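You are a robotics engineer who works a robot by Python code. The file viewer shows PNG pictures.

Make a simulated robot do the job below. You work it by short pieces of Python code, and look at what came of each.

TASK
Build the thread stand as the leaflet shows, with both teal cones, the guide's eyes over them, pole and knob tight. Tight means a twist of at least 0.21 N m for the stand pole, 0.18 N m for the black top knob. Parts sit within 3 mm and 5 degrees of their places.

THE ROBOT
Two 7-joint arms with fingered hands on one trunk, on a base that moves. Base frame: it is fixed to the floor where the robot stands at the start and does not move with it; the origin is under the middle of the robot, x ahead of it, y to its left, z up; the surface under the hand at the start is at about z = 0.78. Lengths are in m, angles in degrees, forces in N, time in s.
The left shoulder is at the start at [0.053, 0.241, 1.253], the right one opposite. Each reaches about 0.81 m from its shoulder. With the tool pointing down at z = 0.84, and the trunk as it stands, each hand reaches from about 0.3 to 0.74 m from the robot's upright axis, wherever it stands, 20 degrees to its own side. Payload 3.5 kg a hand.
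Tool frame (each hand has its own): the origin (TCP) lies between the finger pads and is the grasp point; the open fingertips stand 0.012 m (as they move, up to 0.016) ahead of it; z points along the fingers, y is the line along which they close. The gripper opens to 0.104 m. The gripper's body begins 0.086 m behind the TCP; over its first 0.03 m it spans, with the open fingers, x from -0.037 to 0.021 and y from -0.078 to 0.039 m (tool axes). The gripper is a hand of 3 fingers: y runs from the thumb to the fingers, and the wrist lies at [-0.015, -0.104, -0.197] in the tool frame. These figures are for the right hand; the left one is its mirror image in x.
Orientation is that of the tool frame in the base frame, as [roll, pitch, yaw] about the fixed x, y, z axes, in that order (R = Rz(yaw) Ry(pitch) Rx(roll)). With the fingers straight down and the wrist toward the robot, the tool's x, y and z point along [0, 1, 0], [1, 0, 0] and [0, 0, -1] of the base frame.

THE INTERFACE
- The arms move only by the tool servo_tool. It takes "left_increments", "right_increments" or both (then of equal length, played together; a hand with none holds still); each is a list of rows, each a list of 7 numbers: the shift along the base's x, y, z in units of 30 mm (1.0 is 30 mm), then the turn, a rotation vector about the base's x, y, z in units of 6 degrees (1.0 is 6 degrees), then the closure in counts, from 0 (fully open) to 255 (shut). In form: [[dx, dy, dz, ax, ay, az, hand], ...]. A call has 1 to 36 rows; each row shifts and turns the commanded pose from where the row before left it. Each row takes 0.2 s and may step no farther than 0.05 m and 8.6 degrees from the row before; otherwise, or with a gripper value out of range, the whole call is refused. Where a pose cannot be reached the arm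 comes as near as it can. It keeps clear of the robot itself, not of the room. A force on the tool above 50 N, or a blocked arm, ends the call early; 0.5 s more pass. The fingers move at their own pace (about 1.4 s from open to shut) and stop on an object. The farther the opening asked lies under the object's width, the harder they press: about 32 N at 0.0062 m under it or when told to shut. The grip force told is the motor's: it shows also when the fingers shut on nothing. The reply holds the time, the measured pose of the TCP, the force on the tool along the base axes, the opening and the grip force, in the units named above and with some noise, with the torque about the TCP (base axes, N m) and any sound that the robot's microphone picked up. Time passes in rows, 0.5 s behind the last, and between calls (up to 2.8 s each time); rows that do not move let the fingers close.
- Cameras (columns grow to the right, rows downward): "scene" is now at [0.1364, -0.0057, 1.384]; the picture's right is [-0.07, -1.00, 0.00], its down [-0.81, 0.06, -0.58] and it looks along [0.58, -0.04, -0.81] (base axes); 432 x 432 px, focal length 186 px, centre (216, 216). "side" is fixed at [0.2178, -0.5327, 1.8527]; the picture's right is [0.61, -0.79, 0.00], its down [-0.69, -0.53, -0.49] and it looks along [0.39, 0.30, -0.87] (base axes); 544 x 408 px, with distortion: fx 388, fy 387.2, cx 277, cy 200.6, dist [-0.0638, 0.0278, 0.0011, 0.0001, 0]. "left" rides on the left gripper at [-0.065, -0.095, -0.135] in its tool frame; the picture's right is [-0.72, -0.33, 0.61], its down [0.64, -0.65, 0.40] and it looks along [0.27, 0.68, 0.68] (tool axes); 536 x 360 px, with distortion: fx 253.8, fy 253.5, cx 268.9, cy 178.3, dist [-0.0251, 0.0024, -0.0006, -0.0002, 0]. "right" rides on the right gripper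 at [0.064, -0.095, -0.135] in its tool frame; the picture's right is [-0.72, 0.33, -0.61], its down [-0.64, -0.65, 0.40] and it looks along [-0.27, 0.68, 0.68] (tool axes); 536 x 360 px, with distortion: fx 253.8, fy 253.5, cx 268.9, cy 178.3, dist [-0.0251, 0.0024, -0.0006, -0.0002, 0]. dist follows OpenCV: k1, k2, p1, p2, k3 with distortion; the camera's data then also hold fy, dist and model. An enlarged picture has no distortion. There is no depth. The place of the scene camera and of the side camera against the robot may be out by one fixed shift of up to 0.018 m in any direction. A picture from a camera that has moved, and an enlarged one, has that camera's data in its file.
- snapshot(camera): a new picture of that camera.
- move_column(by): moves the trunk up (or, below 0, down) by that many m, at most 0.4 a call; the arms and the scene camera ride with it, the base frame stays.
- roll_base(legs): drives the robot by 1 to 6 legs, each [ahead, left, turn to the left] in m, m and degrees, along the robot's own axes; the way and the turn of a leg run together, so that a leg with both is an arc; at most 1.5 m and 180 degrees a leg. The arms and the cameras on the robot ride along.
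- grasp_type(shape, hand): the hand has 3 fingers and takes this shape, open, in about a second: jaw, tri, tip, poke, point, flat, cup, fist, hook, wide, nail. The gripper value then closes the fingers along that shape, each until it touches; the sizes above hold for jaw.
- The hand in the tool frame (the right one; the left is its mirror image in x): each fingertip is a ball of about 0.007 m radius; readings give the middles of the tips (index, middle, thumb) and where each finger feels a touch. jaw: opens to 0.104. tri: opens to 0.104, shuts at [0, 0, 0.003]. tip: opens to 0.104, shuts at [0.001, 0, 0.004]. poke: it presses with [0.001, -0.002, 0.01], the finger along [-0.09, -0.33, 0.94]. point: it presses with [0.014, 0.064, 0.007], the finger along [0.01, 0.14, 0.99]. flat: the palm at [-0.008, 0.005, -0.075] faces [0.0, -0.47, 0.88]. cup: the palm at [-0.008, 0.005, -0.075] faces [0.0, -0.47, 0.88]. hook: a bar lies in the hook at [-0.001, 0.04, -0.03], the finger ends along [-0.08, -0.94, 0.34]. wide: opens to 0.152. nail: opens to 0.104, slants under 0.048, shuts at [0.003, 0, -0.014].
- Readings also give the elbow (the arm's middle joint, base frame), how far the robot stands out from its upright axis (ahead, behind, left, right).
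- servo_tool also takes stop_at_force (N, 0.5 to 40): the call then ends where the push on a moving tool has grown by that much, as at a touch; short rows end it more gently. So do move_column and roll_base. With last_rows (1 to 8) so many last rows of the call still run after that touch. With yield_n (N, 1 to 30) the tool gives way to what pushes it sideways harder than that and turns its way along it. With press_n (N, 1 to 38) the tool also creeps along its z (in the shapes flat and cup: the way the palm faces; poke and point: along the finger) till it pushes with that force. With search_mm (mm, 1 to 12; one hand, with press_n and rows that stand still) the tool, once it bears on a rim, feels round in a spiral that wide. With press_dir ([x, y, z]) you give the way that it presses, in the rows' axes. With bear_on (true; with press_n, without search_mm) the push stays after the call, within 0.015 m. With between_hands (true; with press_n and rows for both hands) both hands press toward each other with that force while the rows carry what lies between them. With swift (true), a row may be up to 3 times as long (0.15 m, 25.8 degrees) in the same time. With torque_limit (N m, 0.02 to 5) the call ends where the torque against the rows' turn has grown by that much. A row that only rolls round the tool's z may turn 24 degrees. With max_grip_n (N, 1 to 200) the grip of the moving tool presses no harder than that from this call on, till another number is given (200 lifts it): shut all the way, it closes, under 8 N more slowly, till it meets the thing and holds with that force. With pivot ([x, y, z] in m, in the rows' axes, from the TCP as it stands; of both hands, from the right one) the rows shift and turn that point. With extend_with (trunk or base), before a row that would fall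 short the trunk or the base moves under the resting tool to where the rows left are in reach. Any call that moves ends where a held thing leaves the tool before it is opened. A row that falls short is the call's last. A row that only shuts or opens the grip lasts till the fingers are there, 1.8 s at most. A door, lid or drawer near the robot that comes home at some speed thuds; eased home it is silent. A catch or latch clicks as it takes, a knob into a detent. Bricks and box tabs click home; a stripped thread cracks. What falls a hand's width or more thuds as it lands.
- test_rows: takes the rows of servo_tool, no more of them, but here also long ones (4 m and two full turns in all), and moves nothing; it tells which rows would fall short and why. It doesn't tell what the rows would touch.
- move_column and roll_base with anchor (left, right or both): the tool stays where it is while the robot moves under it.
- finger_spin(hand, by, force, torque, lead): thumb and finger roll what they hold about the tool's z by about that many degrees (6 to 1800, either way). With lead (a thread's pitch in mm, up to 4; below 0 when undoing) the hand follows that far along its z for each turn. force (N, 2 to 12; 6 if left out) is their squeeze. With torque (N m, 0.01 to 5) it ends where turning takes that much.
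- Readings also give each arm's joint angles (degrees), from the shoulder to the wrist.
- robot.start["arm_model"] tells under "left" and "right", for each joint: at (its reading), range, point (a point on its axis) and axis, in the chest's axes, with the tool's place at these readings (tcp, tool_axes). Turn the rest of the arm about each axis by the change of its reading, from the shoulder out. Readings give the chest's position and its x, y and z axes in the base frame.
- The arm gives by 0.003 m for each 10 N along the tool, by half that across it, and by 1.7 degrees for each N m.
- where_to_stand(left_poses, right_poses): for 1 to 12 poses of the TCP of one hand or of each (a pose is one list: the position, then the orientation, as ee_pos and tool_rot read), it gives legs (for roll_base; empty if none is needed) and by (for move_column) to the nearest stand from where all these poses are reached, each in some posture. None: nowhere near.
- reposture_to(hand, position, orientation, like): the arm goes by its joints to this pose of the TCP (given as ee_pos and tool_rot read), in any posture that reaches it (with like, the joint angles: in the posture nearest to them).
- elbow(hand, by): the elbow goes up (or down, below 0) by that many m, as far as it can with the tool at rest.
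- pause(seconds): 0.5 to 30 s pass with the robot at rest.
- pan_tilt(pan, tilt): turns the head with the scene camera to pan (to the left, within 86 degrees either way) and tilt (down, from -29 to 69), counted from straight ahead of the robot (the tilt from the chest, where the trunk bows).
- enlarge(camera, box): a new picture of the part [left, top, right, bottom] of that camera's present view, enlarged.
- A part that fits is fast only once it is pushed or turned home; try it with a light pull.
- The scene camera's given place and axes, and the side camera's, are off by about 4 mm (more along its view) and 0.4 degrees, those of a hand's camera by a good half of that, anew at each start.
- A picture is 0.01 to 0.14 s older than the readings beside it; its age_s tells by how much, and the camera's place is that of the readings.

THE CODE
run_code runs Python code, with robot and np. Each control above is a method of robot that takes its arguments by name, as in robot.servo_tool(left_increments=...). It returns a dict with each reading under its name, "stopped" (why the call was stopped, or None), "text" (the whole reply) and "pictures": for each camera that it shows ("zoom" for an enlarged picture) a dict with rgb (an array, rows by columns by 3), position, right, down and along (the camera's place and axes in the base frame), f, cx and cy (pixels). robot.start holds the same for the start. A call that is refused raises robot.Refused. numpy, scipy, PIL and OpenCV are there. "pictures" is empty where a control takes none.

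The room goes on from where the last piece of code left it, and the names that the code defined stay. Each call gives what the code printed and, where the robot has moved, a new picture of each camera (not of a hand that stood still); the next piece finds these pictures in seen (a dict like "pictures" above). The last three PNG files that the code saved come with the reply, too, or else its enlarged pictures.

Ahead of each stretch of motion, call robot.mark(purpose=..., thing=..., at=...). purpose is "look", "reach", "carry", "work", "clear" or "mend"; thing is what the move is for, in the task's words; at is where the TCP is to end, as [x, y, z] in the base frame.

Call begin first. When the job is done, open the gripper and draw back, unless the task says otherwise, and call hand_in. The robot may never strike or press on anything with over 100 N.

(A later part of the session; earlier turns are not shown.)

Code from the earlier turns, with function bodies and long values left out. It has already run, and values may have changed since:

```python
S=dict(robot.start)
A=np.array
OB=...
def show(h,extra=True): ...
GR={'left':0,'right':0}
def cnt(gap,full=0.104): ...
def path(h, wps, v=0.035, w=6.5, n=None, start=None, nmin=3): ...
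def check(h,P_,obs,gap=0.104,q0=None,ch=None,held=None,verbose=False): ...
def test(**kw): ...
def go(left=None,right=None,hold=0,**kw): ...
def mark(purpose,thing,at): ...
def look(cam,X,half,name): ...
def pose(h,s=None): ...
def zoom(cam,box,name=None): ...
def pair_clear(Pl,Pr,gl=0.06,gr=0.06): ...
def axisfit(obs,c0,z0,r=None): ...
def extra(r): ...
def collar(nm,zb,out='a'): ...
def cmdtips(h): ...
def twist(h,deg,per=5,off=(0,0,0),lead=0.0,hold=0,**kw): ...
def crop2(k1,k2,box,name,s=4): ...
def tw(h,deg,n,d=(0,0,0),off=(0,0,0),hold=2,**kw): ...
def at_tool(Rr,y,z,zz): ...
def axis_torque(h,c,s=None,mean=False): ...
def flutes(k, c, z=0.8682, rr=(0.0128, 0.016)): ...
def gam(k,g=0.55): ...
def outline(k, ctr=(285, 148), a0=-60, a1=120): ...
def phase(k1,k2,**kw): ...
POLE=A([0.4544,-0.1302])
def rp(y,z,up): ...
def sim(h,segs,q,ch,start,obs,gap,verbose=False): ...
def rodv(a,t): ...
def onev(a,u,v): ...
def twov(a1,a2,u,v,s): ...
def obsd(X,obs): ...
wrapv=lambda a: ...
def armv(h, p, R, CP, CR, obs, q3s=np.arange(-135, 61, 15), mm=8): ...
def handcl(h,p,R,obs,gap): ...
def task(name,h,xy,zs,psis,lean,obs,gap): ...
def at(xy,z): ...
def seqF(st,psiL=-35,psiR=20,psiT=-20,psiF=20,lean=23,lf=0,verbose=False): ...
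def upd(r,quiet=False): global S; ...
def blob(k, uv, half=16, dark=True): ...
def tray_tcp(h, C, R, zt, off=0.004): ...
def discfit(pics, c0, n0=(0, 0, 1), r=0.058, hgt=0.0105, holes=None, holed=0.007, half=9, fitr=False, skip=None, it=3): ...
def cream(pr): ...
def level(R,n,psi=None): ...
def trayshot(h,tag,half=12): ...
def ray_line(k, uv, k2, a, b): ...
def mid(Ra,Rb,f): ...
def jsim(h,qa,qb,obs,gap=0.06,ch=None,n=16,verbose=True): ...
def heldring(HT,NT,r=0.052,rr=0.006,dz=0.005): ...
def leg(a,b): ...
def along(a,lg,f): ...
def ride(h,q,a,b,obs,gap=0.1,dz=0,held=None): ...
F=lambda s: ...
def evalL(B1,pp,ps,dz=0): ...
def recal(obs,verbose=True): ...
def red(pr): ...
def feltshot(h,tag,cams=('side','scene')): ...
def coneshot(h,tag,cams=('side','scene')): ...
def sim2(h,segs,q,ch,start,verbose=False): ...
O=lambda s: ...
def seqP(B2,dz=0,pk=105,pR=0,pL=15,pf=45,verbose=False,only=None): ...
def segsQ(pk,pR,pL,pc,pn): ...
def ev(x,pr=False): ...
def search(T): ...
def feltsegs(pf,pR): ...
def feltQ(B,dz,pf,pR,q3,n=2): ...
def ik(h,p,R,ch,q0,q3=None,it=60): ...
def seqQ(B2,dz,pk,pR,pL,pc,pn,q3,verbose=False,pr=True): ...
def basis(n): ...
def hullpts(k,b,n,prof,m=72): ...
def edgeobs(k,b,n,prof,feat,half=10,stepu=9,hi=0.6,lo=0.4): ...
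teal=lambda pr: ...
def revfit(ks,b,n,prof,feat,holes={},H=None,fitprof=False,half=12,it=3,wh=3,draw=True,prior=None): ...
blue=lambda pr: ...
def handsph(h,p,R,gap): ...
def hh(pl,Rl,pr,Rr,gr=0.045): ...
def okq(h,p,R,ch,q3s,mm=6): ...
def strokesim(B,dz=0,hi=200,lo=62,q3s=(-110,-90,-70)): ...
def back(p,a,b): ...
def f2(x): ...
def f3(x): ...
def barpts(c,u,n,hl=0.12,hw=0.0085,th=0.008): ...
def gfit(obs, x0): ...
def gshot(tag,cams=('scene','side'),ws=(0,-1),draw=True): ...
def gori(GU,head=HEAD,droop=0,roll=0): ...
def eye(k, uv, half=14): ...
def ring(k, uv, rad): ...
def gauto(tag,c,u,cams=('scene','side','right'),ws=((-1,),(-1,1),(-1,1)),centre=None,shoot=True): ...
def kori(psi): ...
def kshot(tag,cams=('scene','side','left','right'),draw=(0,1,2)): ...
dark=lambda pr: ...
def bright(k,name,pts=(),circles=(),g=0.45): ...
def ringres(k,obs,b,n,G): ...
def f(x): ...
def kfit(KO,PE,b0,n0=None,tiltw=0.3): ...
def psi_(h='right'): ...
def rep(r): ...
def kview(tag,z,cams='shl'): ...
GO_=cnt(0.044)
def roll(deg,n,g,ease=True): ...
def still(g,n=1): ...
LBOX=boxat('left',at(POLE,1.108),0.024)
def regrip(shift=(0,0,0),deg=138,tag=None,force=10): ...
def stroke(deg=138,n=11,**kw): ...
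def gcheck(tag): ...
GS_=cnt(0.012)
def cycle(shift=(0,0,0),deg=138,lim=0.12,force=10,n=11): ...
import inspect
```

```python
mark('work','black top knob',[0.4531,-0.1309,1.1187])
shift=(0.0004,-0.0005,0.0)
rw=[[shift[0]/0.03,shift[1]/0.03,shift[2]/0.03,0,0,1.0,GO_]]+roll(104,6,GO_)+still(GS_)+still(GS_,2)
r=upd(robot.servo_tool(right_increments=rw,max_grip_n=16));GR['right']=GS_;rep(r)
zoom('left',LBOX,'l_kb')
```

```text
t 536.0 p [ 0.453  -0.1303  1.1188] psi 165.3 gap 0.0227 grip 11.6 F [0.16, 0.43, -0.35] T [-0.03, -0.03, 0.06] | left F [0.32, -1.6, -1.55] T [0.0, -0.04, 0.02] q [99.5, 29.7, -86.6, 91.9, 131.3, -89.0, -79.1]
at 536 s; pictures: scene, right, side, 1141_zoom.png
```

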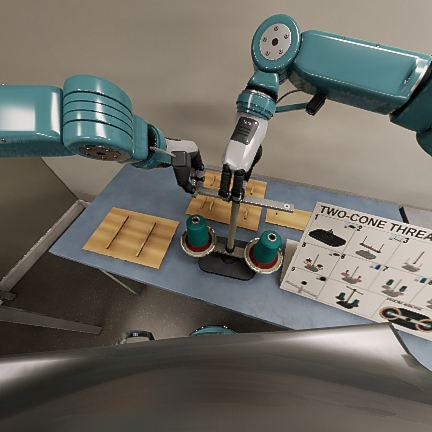

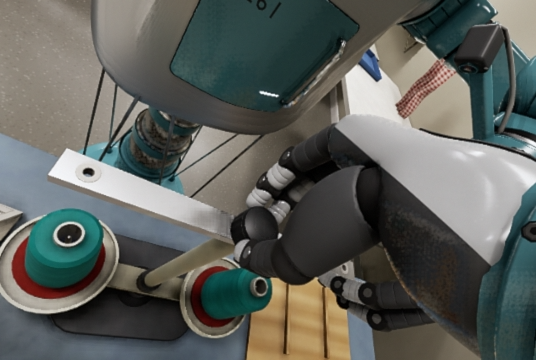

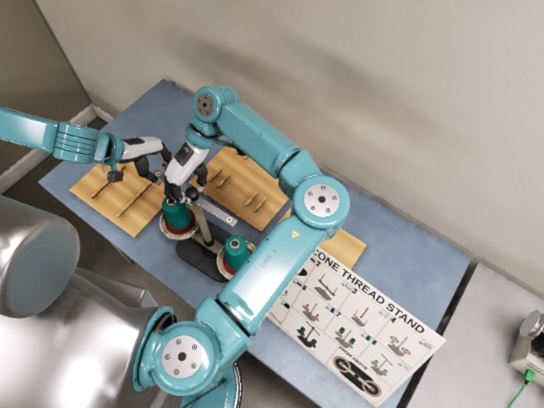

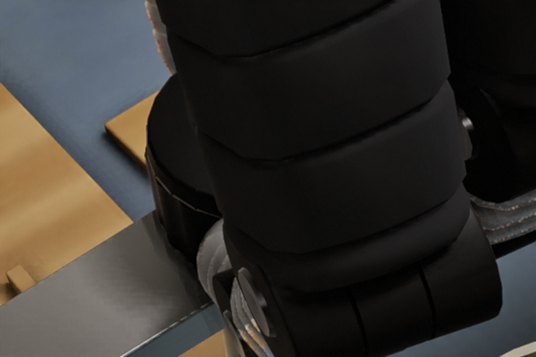

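```python
r=stroke(110,11,torque_limit=0.12)
print(r['stopped'])
zoom('left',LBOX,'l_kc')
```

```text
STOPPED: stopped in row 9 (right hand): the torque grew by the amount asked; the commanded pose is now the measured one
t 538.4 p [ 0.453  -0.1301  1.1197] psi 84.9 gap 0.0206 grip 15.8 F [0.1, 0.9, -0.8] T [0.01, -0.02, 0.1] | left F [1.3, -1.0, -2.0] T [0.0, -0.09, -0.01] q [115.7, 48.2, -101.8, 126.9, 93.1, -49.0, 18.4]
  * stopped in row 9 (right hand) : the torque grew by the amount asked; the commanded pose is now the measured one
stopped in row 9 (right hand): the torque grew by the amount asked; the commanded pose is now the measured one
at 538 s; pictures: scene, right, side, 1144_zoom.png
```

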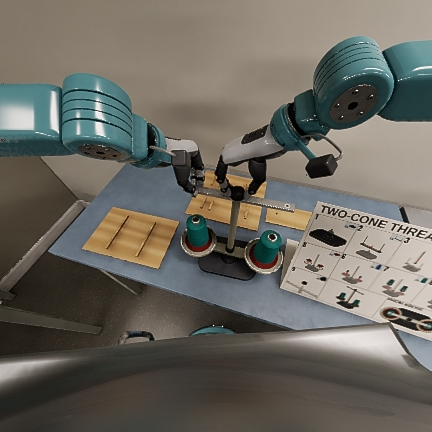

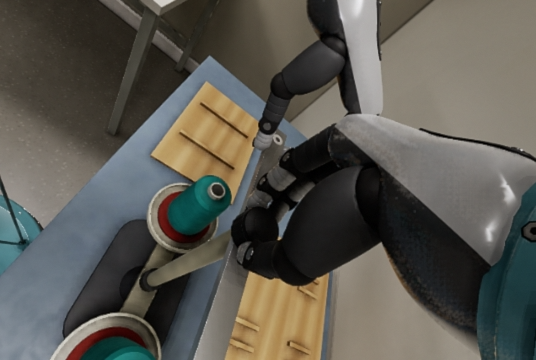

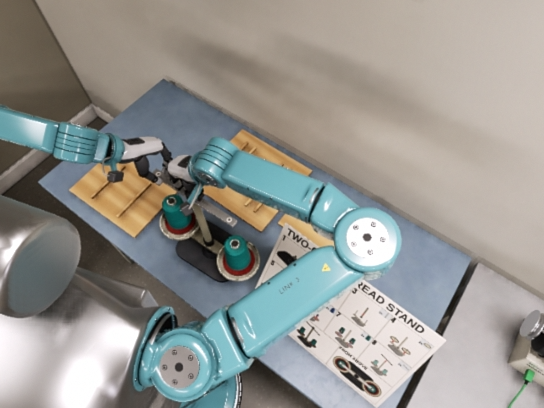

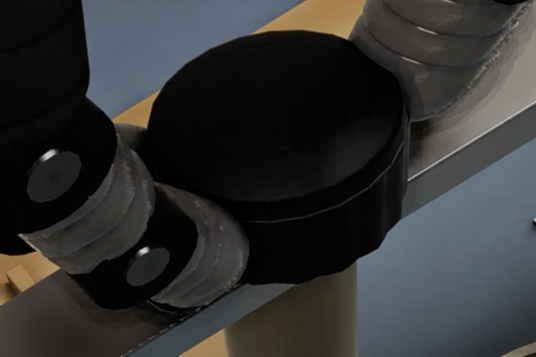

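```python
print(r['text'])
gcheck('gb')
look('scene',at(POLE,1.112),0.04,'h_kd')
```

```text
t: 538.4
left_ee_pos: [0.4504, -0.0398, 1.1049]
left_tool_rot: [179.9, 13.3, 92.0]
left_contact_force: [1.3, -1.0, -2.0]
left_ft_torque: [0.0, -0.09, -0.01]
left_finger_gap: 0.0095
left_grasp_force: 30.4
left_shape: wide
left_fingertips: [[-0.007, 0.0114, 0.0038], [0.0131, 0.011, 0.0044], [-0.0001, -0.0158, 0.0018]]
left_touch: [[-0.006, 0.0071, 0.0047], [0.0108, 0.0063, 0.0045], [-0.0002, -0.0118, 0.0019]]
left_joint angles: [101.2, 32.1, -90.0, 124.2, 62.5, -68.6, 83.2]
left_elbow: [0.2214, 0.2687, 1.2918]
right_ee_pos: [0.4537, -0.1292, 1.1187]
right_tool_rot: [180.0, -0.8, 174.9]
right_contact_force: [0.1, 0.9, -0.8]
right_ft_torque: [0.01, -0.02, 0.1]
right_finger_gap: 0.0206
right_grasp_force: 15.8
right_shape: tri
right_fingertips: [[0.0081, 0.0166, 0.0039], [-0.0083, 0.0174, 0.0041], [-0.0027, -0.0206, 0.0038]]
right_touch: [[0.0068, 0.0116, 0.0045], [-0.0073, 0.0129, 0.0037], [-0.001, -0.0151, 0.0021]]
right_joint angles: [115.7, 48.2, -101.8, 126.9, 93.1, -49.0, 18.4]
right_elbow: [0.4765, -0.5127, 1.333]
right joints allow a turn about the tool's z of: [90.0, -190.0]
trunk travel left (down, up): [-0.357, 0.397]
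robot x, y, heading: [0.0662, -0.1999, 22.0]
stands out: [0.474, 0.24, 0.433, 0.513]
chest position: [0.0955, -0.1875, 1.2633]
chest axes: [[0.9233, 0.3742, -0.0865], [-0.3756, 0.9268, 0.0], [0.0802, 0.0325, 0.9963]]
head pan, tilt: [-3.9, 54.4]
stopped in row 9 (right hand): the torque grew by the amount asked; the commanded pose is now the measured one
s_gb [[795.8, 566.4], [279.3, 234.5]]
h_gb [[773.4, 502.3], [61.6, 364.1]]
at 538 s; pictures: a.png, b.png
```

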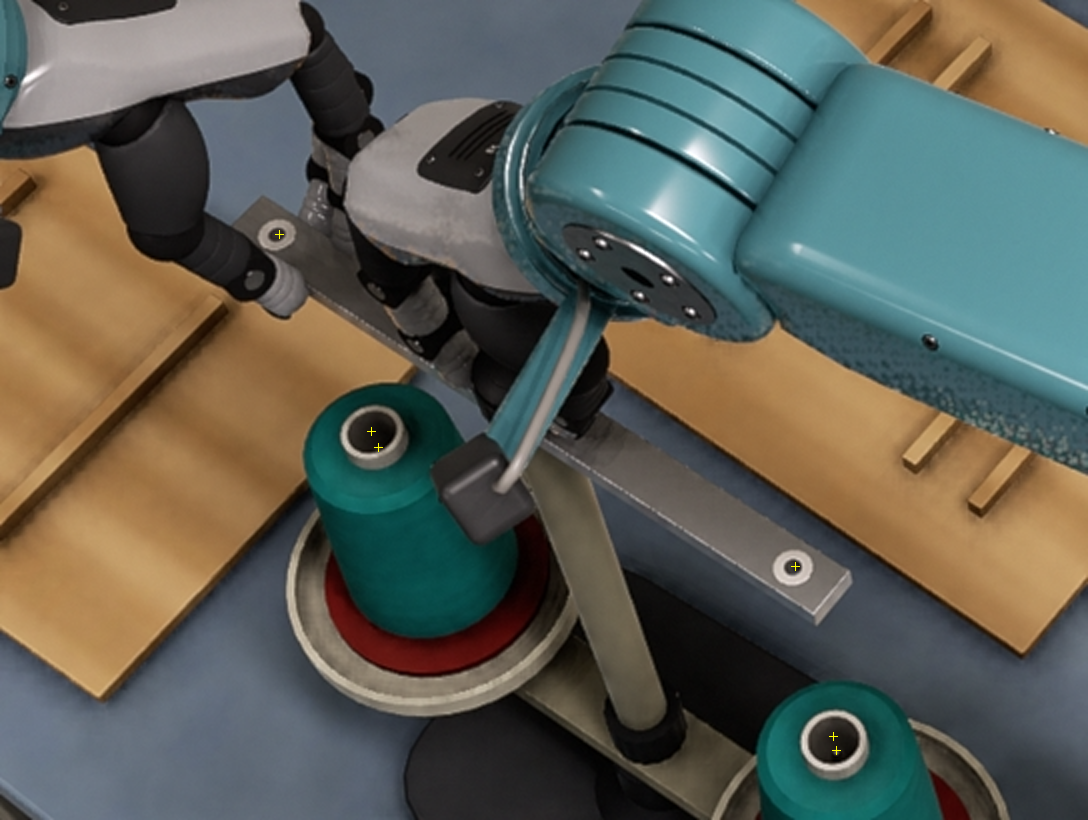

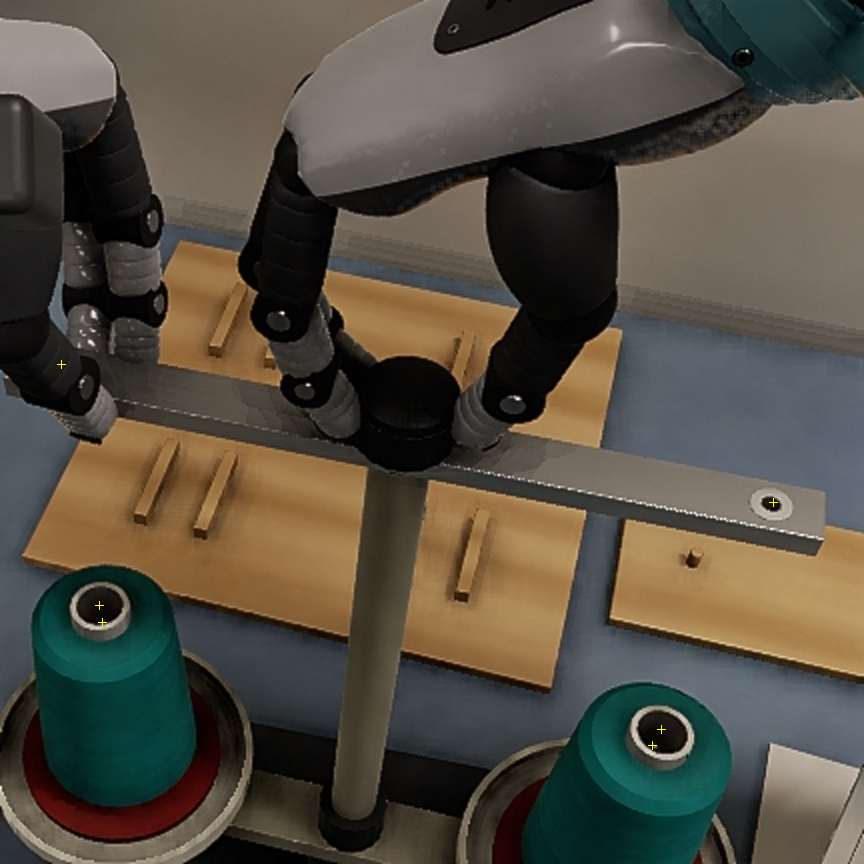

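```python
rw=still(GS_,2)+roll(-26,11,GS_,ease=False)+still(GS_,3)
r=upd(robot.servo_tool(right_increments=rw,max_grip_n=30,torque_limit=0.15));rep(r)
print(S['right_fingertips'],S['right_touch'],S['left_ee_pos'])
print('axis torque',axis_torque('right',POLE))
zoom('left',LBOX,'l_ke')
```

```text
STOPPED: stopped in row 16 (right hand): the torque grew by the amount asked; the commanded pose is now the measured one
t 544.8 p [ 0.453  -0.1288  1.1195] psi 59.8 gap 0.0169 grip 25.6 F [0.9, -0.67, 0.21] T [0.08, 0.01, 0.27] | left F [1.96, -1.31, -0.84] T [-0.02, -0.09, 0.01] q [120.4, 44.4, -104.2, 134.4, 73.8, -58.0, 60.7]
  * stopped in row 16 (right hand) : the torque grew by the amount asked; the commanded pose is now the measured one
[[0.0105, 0.0136, 0.004], [-0.0106, 0.0161, 0.0045], [-0.0007, -0.0196, 0.0026]] [[0.0077, 0.0105, 0.0034], [-0.0083, 0.0129, 0.0043], [-0.001, -0.0152, 0.0018]] [0.4507, -0.04, 1.1048]
axis torque 0.27152687604854014
at 545 s; pictures: scene, right, side, 1159_zoom.png
```

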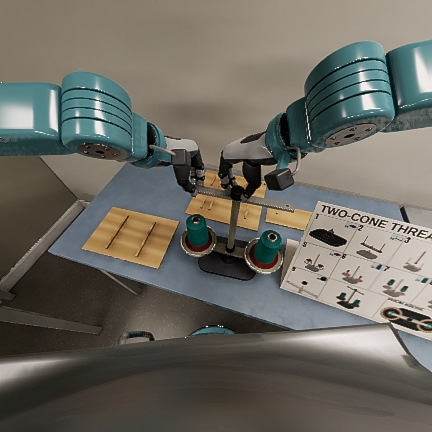

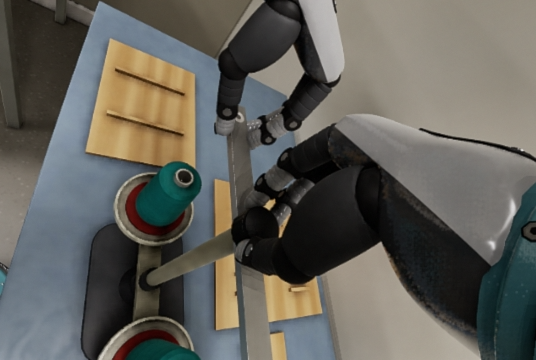

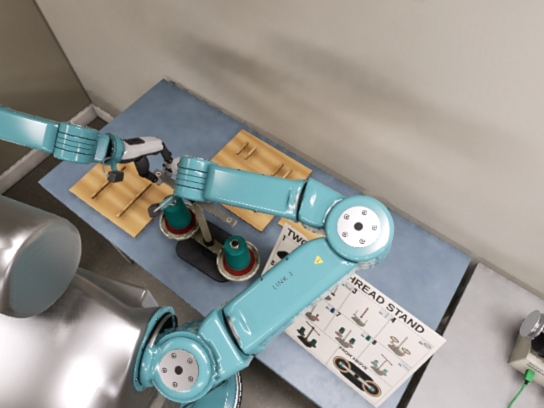

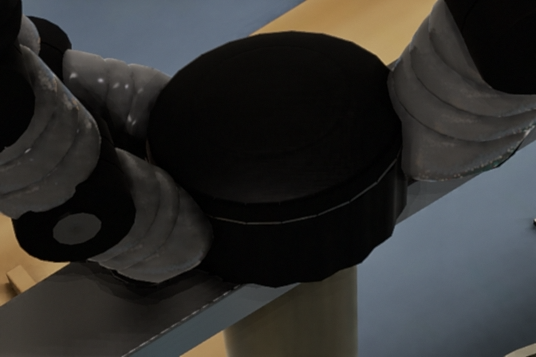

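```python
for i in range(2):
    r=upd(robot.pause(seconds=0.6));print(S['right_ft_torque'],S.get('right_mean force'),S.get('left_mean force'),S['left_ft_torque'],psi_().round(1),S['right_finger_gap'],S['right_touch'])
gcheck('gc')
```

```text
[0.03, -0.03, 0.32] [-1.5, 0.06, 0.22] [2.65, -1.07, -0.51] [0.03, -0.08, 0.0] 59.7 0.0169 [[0.008, 0.0106, 0.0027], [-0.0083, 0.0119, 0.0047], [-0.0012, -0.0153, 0.0023]]
[0.04, -0.03, 0.28] [-1.13, -0.41, 0.24] [2.12, -0.7, -0.59] [-0.02, -0.06, 0.03] 59.7 0.0169 [[0.0067, 0.0113, 0.0025], [-0.0073, 0.0131, 0.0041], [-0.0016, -0.0149, 0.0019]]
s_gc [[795.8, 566.4], [279.3, 234.5]]
h_gc [[768.0, 499.7], [59.8, 362.4]]
at 546 s; pictures: scene, side, a.png, b.png
```

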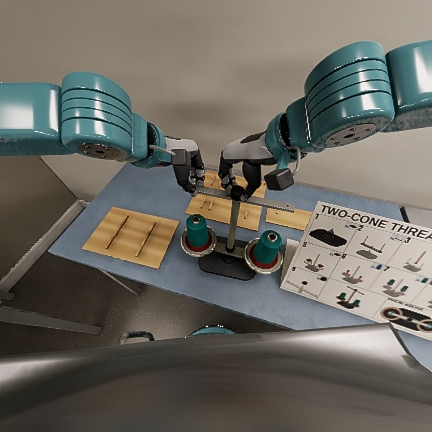

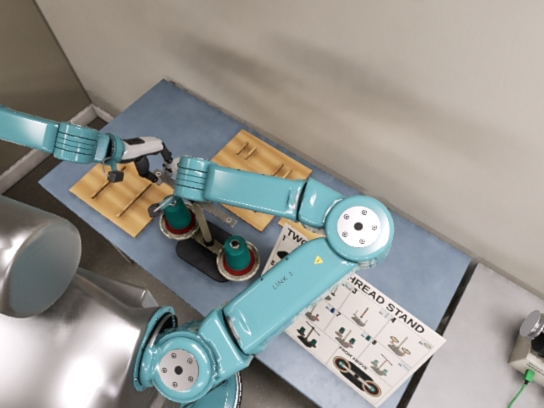

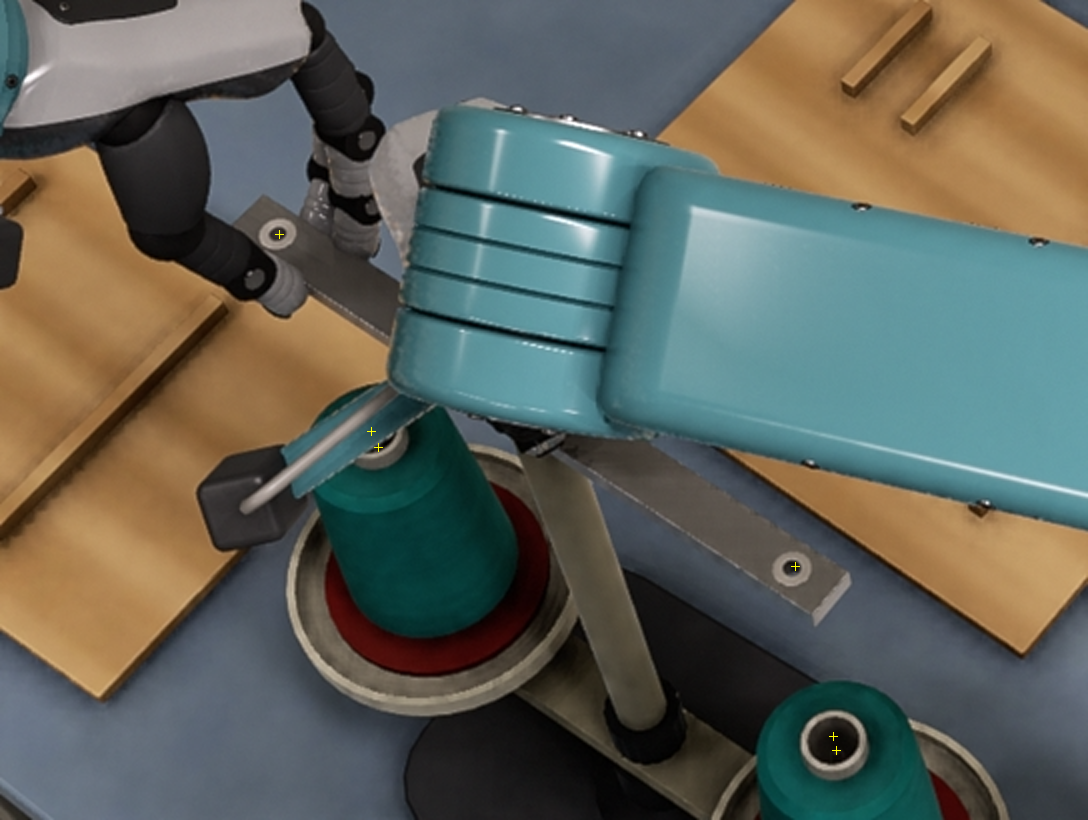

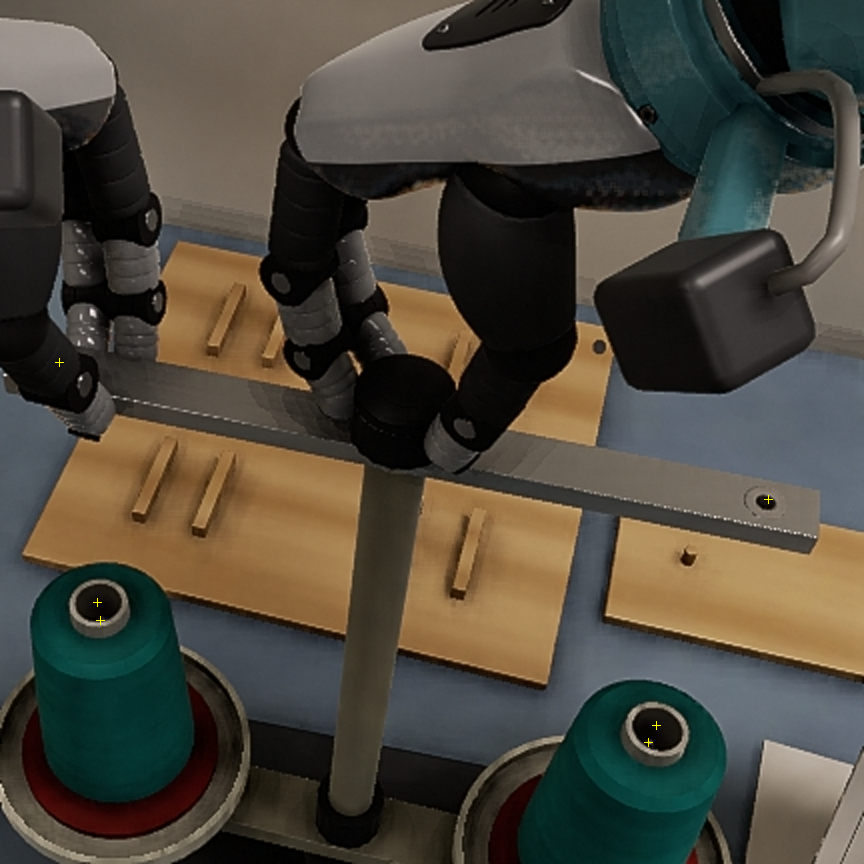

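```python
print(list(OB.keys()))
pr,Rr=pose('right');pl,Rl=pose('left')
GL_=cnt(0.045,0.152);GRo=cnt(0.05)
def hold_(p,R,g,n): return [(A(p),R,g)]*n
GRsave=dict(GR)
GR['right']=GRo
Pr_=path('right',[(pr+A([0,0,0.035]),None,GRo),(A([0.435,-0.19,1.185]),O(62),GRo),(A([0.40,-0.33,1.19]),O(70),GRo)],v=0.026,n=14)
GR['left']=GL_
Pl_=path('left',[(pl+A([0,0,0.03]),None,GL_),(A([0.425,0.0,1.165]),None,GL_),(A([0.36,0.09,1.17]),None,GL_)],v=0.026,n=14)
GR.update(GRsave)
for a,b in zip(Pr_,Pl_): print(a[0].round(3),b[0].round(3))
test(left=Pl_,right=Pr_)
check('right',Pr_,OB,0.05);check('left',Pl_,OB,0.045);pair_clear(Pl_,Pr_,0.045,0.05)
```

```text
['pole0', 'coneL', 'coneR', 'sp0L', 'sp0R', 'pole', 'spL', 'spR', 'plug1', 'plug2', 'knob', 'pstud', 'trayL', 'tL0', 'tL1', 'tL2', 'tL3', 'tL4', 'tL5', 'tL6', 'tL7', 'tL8', 'tL9', 'tL10', 'tL11', 'tL12', 'tL13', 'tL14', 'tL15', 'tR0', 'tR1', 'tR2', 'tR3', 'tR4', 'tR5', 'tR6', 'tR7', 'tR8', 'tR9', 'tR10', 'tR11', 'tR12', 'tR13', 'tR14', 'tR15', 'cL', 'cR', 'guide']
[ 0.453 -0.129  1.12 ] [ 0.451 -0.038  1.105]
[ 0.453 -0.129  1.128] [ 0.451 -0.038  1.111]
[ 0.453 -0.129  1.145] [ 0.451 -0.038  1.125]
[ 0.453 -0.13   1.16 ] [ 0.451 -0.038  1.138]
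[ 0.448 -0.145  1.172] [ 0.446 -0.03   1.15 ]
[ 0.441 -0.168  1.181] [ 0.436 -0.016  1.16 ]
[ 0.435 -0.19   1.185] [ 0.426 -0.001  1.165]
[ 0.43  -0.209  1.186] [0.417 0.011 1.166]
[ 0.424 -0.229  1.188] [0.408 0.023 1.167]
[ 0.419 -0.249  1.188] [0.399 0.036 1.168]
[ 0.414 -0.269  1.189] [0.39  0.049 1.169]
[ 0.409 -0.289  1.19 ] [0.38  0.063 1.17 ]
[ 0.404 -0.31   1.19 ] [0.37  0.077 1.17 ]
[ 0.401 -0.325  1.19 ] [0.362 0.087 1.17 ]
[ 0.4  -0.33  1.19] [0.36 0.09 1.17]
right hand would fall short: row 9, 10, 11, 12 (row 9: joint 4 at its end (1 is at the shoulder); short by 0.011 m and 1.0 degrees; the last pose is in reach with the trunk moved by -0.05 m; with extend_with the robot looks for a place from which the rows are in reach)
rows 14 min clearance ((0.009, 'guide', 'idx2'), 0, True) ik fails [7, 8, 9, 10, 11, 12, 13] end q [ 169.   92. -125.  143.  118.  -79.   10.] elbow [ 0.336 -0.675  1.268]
rows 14 min clearance ((0.01, 'guide', 'th2'), 0, True) ik fails [] end q [108.  65. -81. 136.  86. -69.  60.] elbow [0.062 0.342 1.299]
between arms (0.032, 'idx1', 'idx1') at row 0
at 546 s; pictures: scene, side
```

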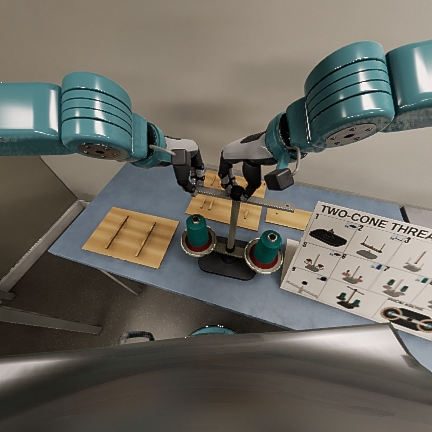

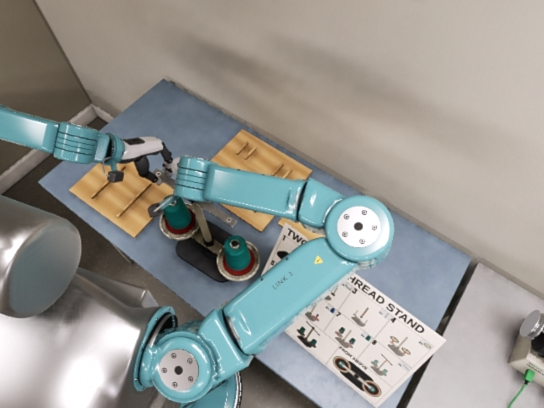

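```python
GR['right']=GRo
Pr_=path('right',[(pr+A([0,0,0.035]),None,GRo),(A([0.465,-0.18,1.195]),O(64),GRo),(A([0.49,-0.31,1.22]),O(72),GRo)],v=0.026,n=13)
GR['left']=GL_
Pl_=path('left',[(pl+A([0,0,0.03]),None,GL_),(A([0.43,0.0,1.17]),None,GL_),(A([0.38,0.11,1.19]),None,GL_)],v=0.026,n=13)
GR.update(GRsave)
for a,b in zip(Pr_,Pl_): print(a[0].round(3),b[0].round(3))
test(left=Pl_,right=Pr_)
check('right',Pr_,OB,0.05);check('left',Pl_,OB,0.045);pair_clear(Pl_,Pr_,0.045,0.05)
```

```text
[ 0.453 -0.129  1.12 ] [ 0.451 -0.038  1.105]
[ 0.453 -0.129  1.127] [ 0.451 -0.038  1.112]
[ 0.453 -0.129  1.145] [ 0.451 -0.038  1.127]
[ 0.454 -0.131  1.162] [ 0.45  -0.036  1.143]
[ 0.457 -0.146  1.178] [ 0.443 -0.024  1.156]
[ 0.462 -0.167  1.19 ] [ 0.434 -0.007  1.167]
[ 0.466 -0.187  1.197] [0.426 0.008 1.173]
[ 0.47  -0.206  1.203] [0.418 0.023 1.178]
[ 0.474 -0.225  1.209] [0.411 0.039 1.182]
[ 0.478 -0.246  1.214] [0.403 0.056 1.185]
[ 0.482 -0.267  1.217] [0.395 0.074 1.188]
[ 0.486 -0.289  1.219] [0.387 0.092 1.19 ]
[ 0.489 -0.305  1.22 ] [0.382 0.106 1.19 ]
[ 0.49 -0.31  1.22] [0.38 0.11 1.19]
every row is in reach
rows 13 min clearance ((0.009, 'guide', 'idx2'), 0, True) ik fails [] end q [131.  81. -94. 127. 114. -74.   1.] elbow [ 0.373 -0.65   1.304]
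rows 13 min clearance ((0.01, 'guide', 'th2'), 0, True) ik fails [] end q [109.  64. -79. 129.  89. -70.  54.] elbow [0.068 0.341 1.304]
between arms (0.032, 'idx1', 'idx1') at row 0
at 546 s; pictures: scene, side
```

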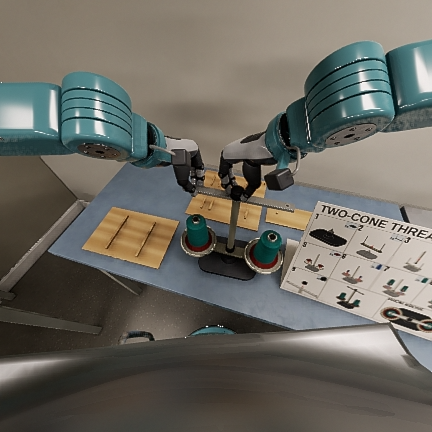

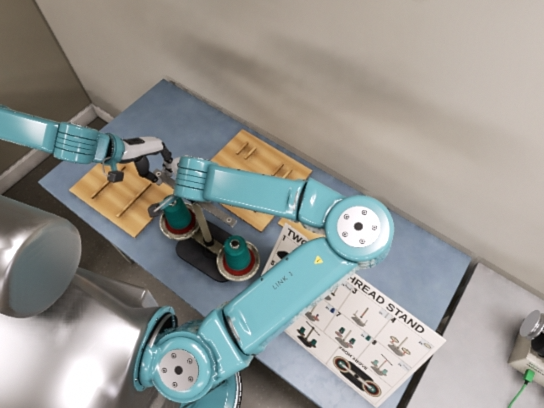

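```python
mark('clear','black top knob and guide',[0.49,-0.31,1.22])
r=upd(robot.servo_tool(right_increments=still(GO_,2),left_increments=still(GR['left'],1)+still(GL_,1)))
GR['right']=GO_;GR['left']=GL_
rep(r);show('left');print(S['left_touch'] if 'left_touch' in S else None, S.get('right_touch'))
gcheck('gd')
zoom('left',LBOX,'l_kf')
```

```text
t 549.4 p [ 0.4533 -0.129   1.1186] psi 59.1 gap 0.0434 grip 0.1 F [-0.04, -0.02, 0.1] T [0.03, 0.0, 0.01] | left F [0.53, -0.3, -0.22] T [-0.01, -0.03, -0.01] q [120.3, 44.3, -104.3, 134.4, 73.5, -58.3, 61.4]
left p [0.4502, -0.04, 1.1048] rot [-180.0, 13.1, 92.0] F [0.6, -1.3, 0.0] T [-0.01, -0.03, -0.01] gap 0.0429 grip 0.1
   q [101.4, 32.0, -89.9, 124.1, 62.9, -68.8, 83.1] elbow [0.2211, 0.2678, 1.291] tips [[-0.0053, 0.0298, 0.0044], [0.0119, 0.0296, 0.0039], [0.0013, -0.031, 0.0024]] chest [0.0956, -0.1862, 1.2624] t 549.4
None None
s_gd [[795.8, 566.4], [279.3, 234.5]]
h_gd [[768.5, 499.5], [60.7, 362.3]]
at 549 s; pictures: scene, right, left, side, a.png, b.png
```

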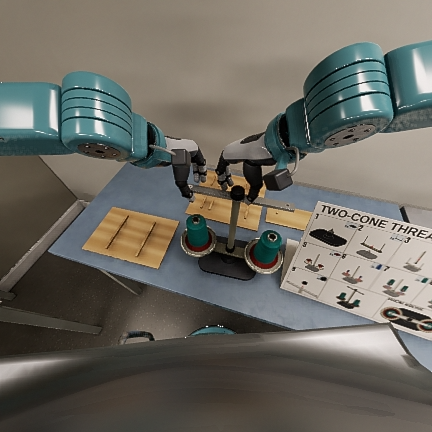

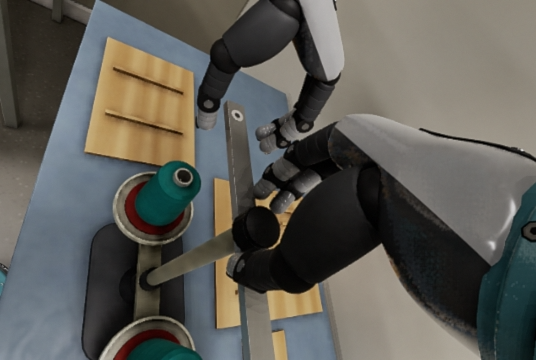

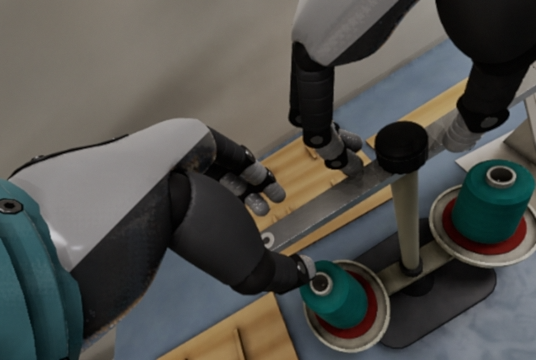

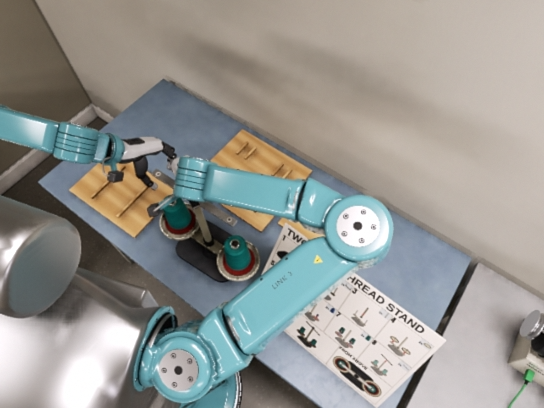

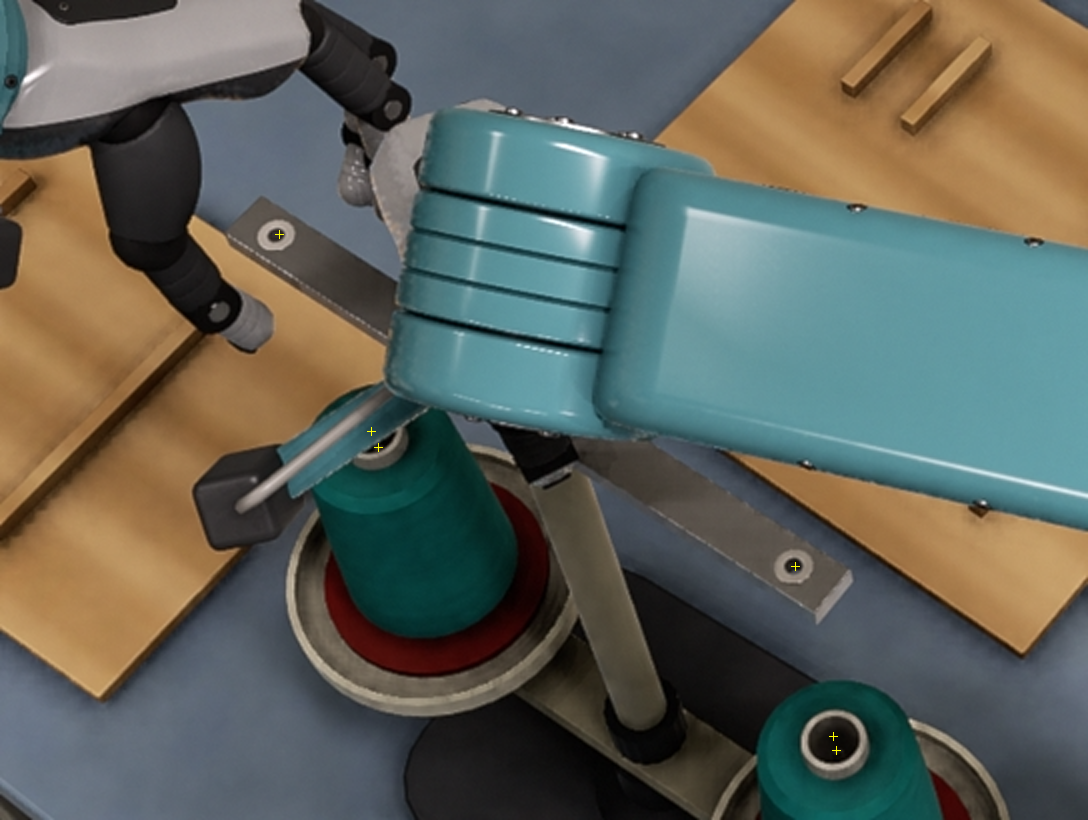

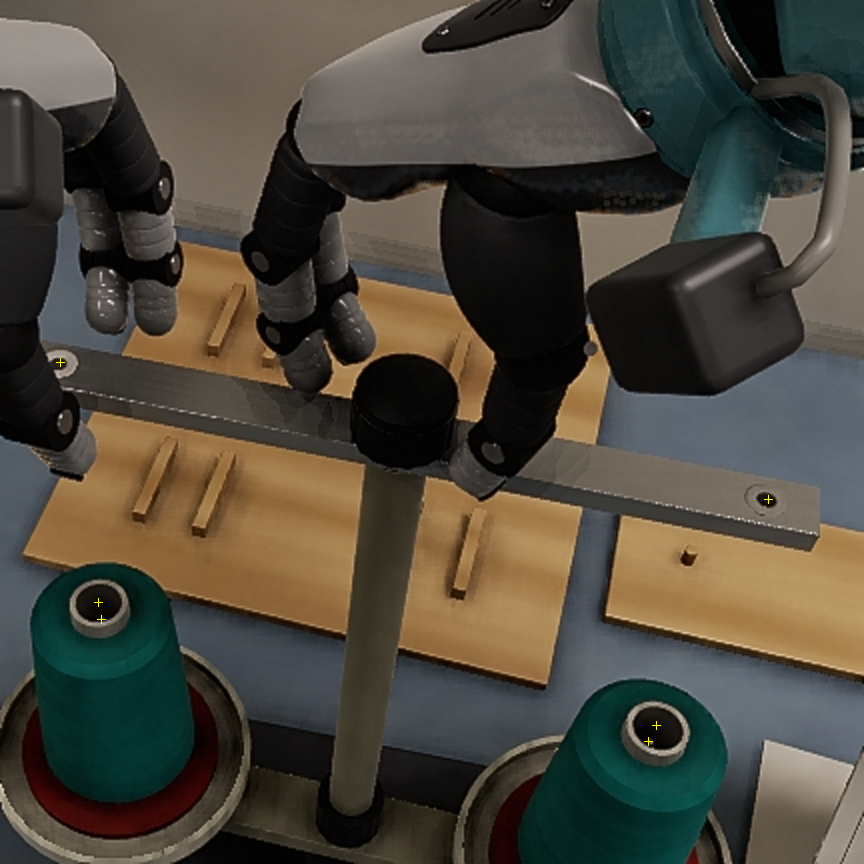

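```python
pr,Rr=pose('right');pl,Rl=pose('left')
Pr_=path('right',[(pr+A([0,0,0.035]),None,GO_),(A([0.465,-0.18,1.195]),O(64),cnt(0.06)),(A([0.49,-0.31,1.22]),O(72),0.0)],v=0.026,n=13)
Pl_=path('left',[(pl+A([0,0,0.03]),None,GL_),(A([0.43,0.0,1.17]),None,cnt(0.06,0.152)),(A([0.38,0.11,1.19]),None,cnt(0.11,0.152))],v=0.026,n=13)
r=go(left=Pl_,right=Pr_)
print(r['stopped'])
gcheck('ge')
```

```text
left p [0.3812, 0.1093, 1.1903] rot [-180.0, 13.1, 92.0] F [1.2, 0.6, 0.1] T [0.0, -0.03, 0.0] gap 0.1063 grip 0.1
   q [106.0, 63.5, -76.2, 128.8, 88.9, -71.4, 53.6] elbow [0.0711, 0.339, 1.2979] tips [[-0.0063, 0.0574, 0.0032], [0.0107, 0.0623, 0.0029], [-0.0004, -0.0617, -0.0003]] chest [0.0957, -0.1862, 1.2624] t 552.5
right p [0.4884, -0.3108, 1.2226] rot [179.8, 0.1, 162.0] F [-0.1, -0.1, 0.3] T [0.01, -0.02, -0.01] gap 0.0999 grip 0.2
   q [126.7, 80.9, -88.3, 127.2, 114.2, -75.4, 1.5] elbow [0.375, -0.6502, 1.3021] tips [[0.0085, 0.0578, 0.0042], [-0.0078, 0.0586, 0.0047], [0.0002, -0.0598, 0.0014]] chest [0.0957, -0.1862, 1.2624] t 552.5
  * left joints allow a turn about the tool's z of : [200.0, -160.0]
  * right joints allow a turn about the tool's z of : [180.0, -170.0]
None
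s_ge [[795.8, 566.4], [279.3, 234.5]]
h_ge [[768.1, 499.4], [60.4, 362.2]]
at 553 s; pictures: scene, right, left, side, a.png, b.png
```

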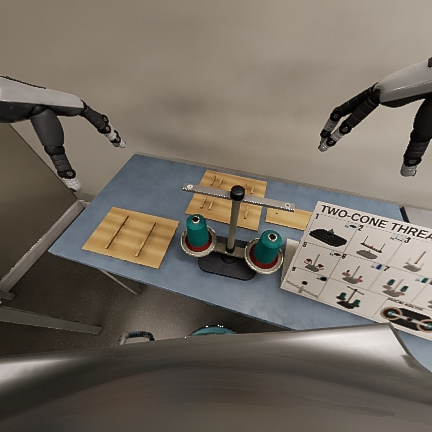

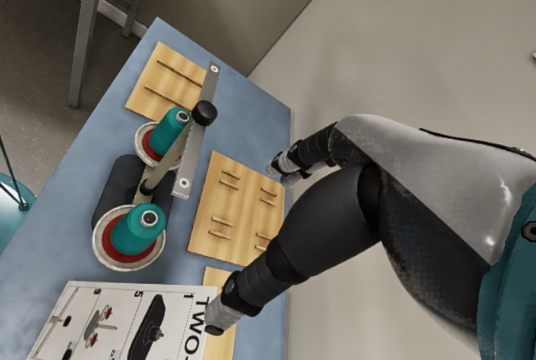

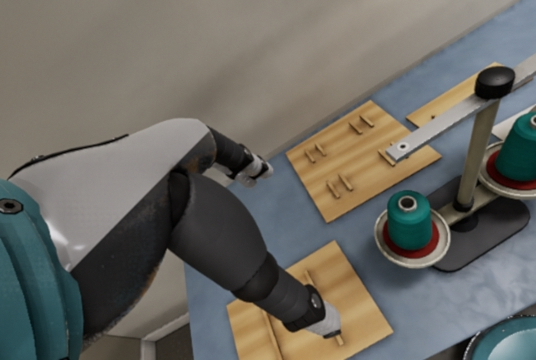

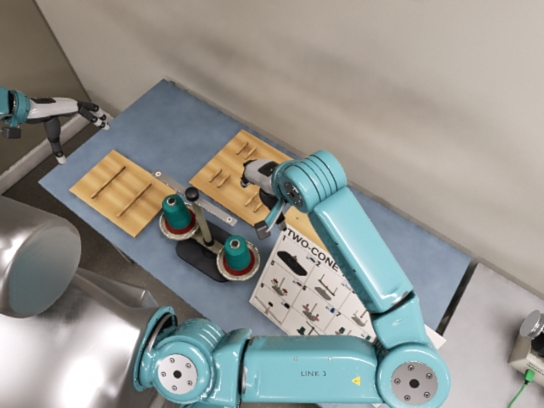

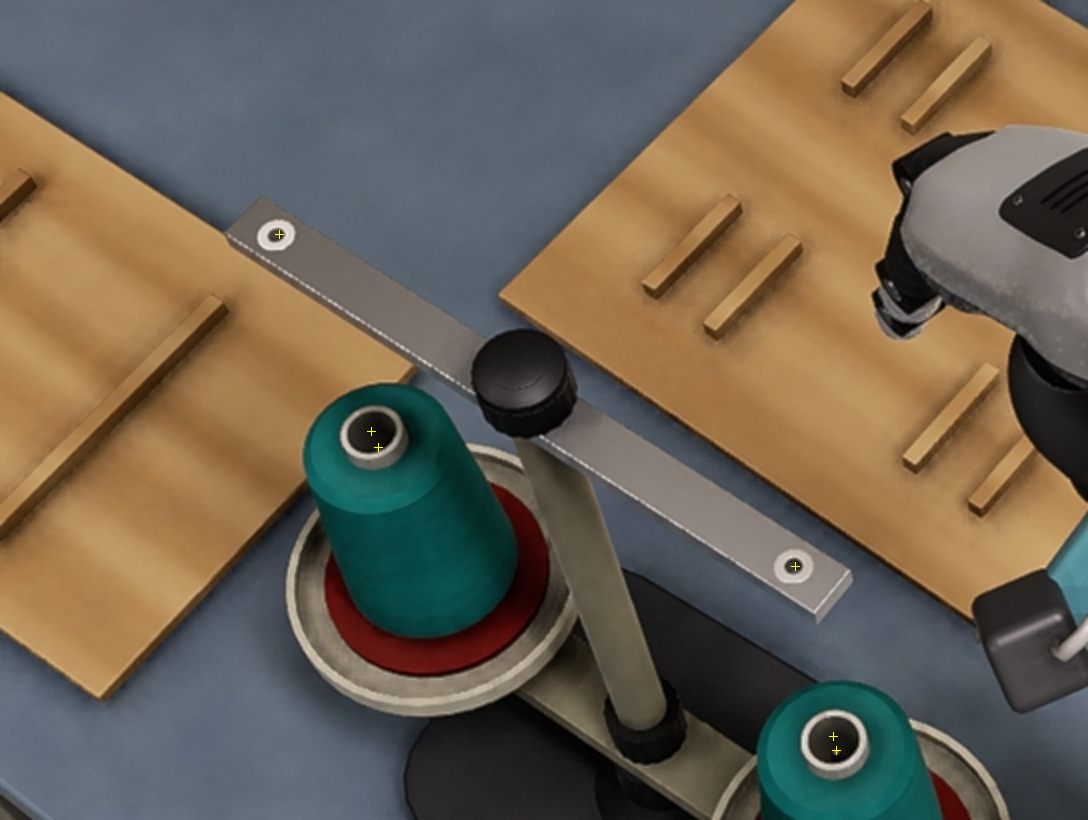

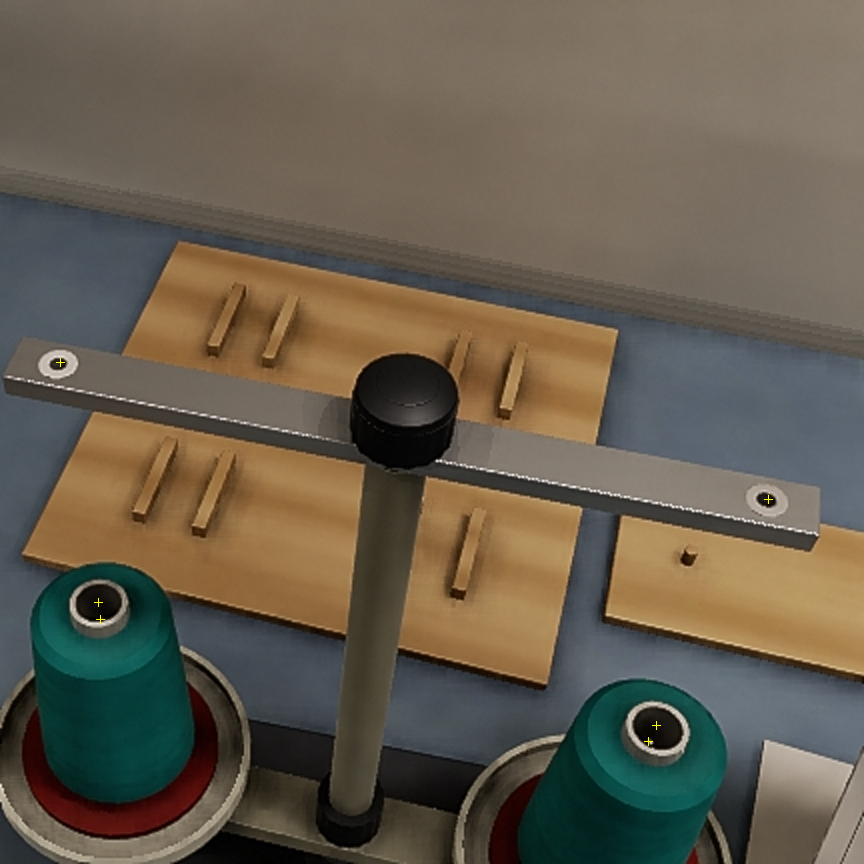

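```python
from PIL import Image
a=look('scene',at(POLE,0.95),0.2,'h_fin')
b=zoom('scene',[275,185,432,342],'h_leaf')
c=look('right',at(POLE,0.96),0.19,'r_fin')
Image.fromarray(a['rgb']).save('f1.png');Image.fromarray(b['rgb']).save('f2.png');Image.fromarray(c['rgb']).resize((1072,720),Image.LANCZOS).save('f3.png')
```

```text
at 553 s; pictures: f1.png, f2.png, f3.png
```

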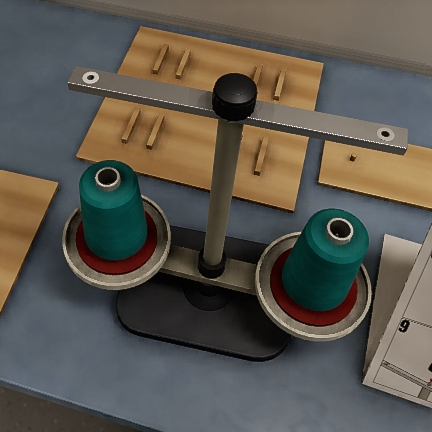

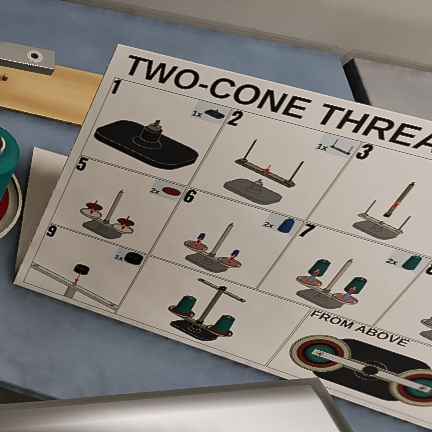

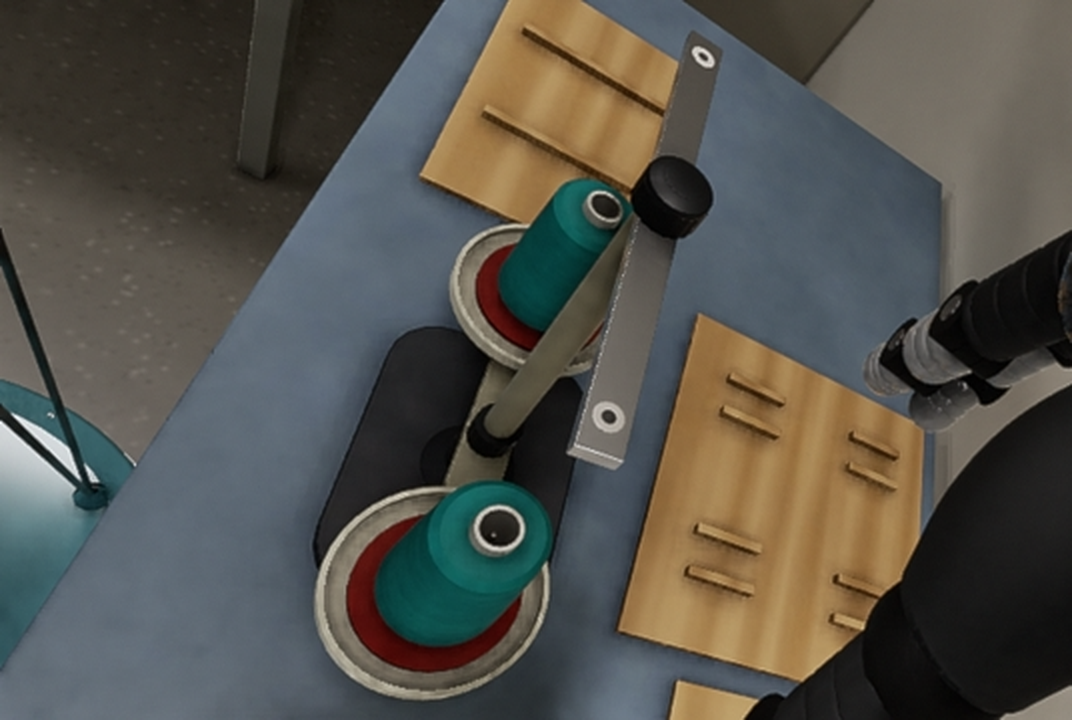

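Request:
hand_in()

```text
Handed in.
```

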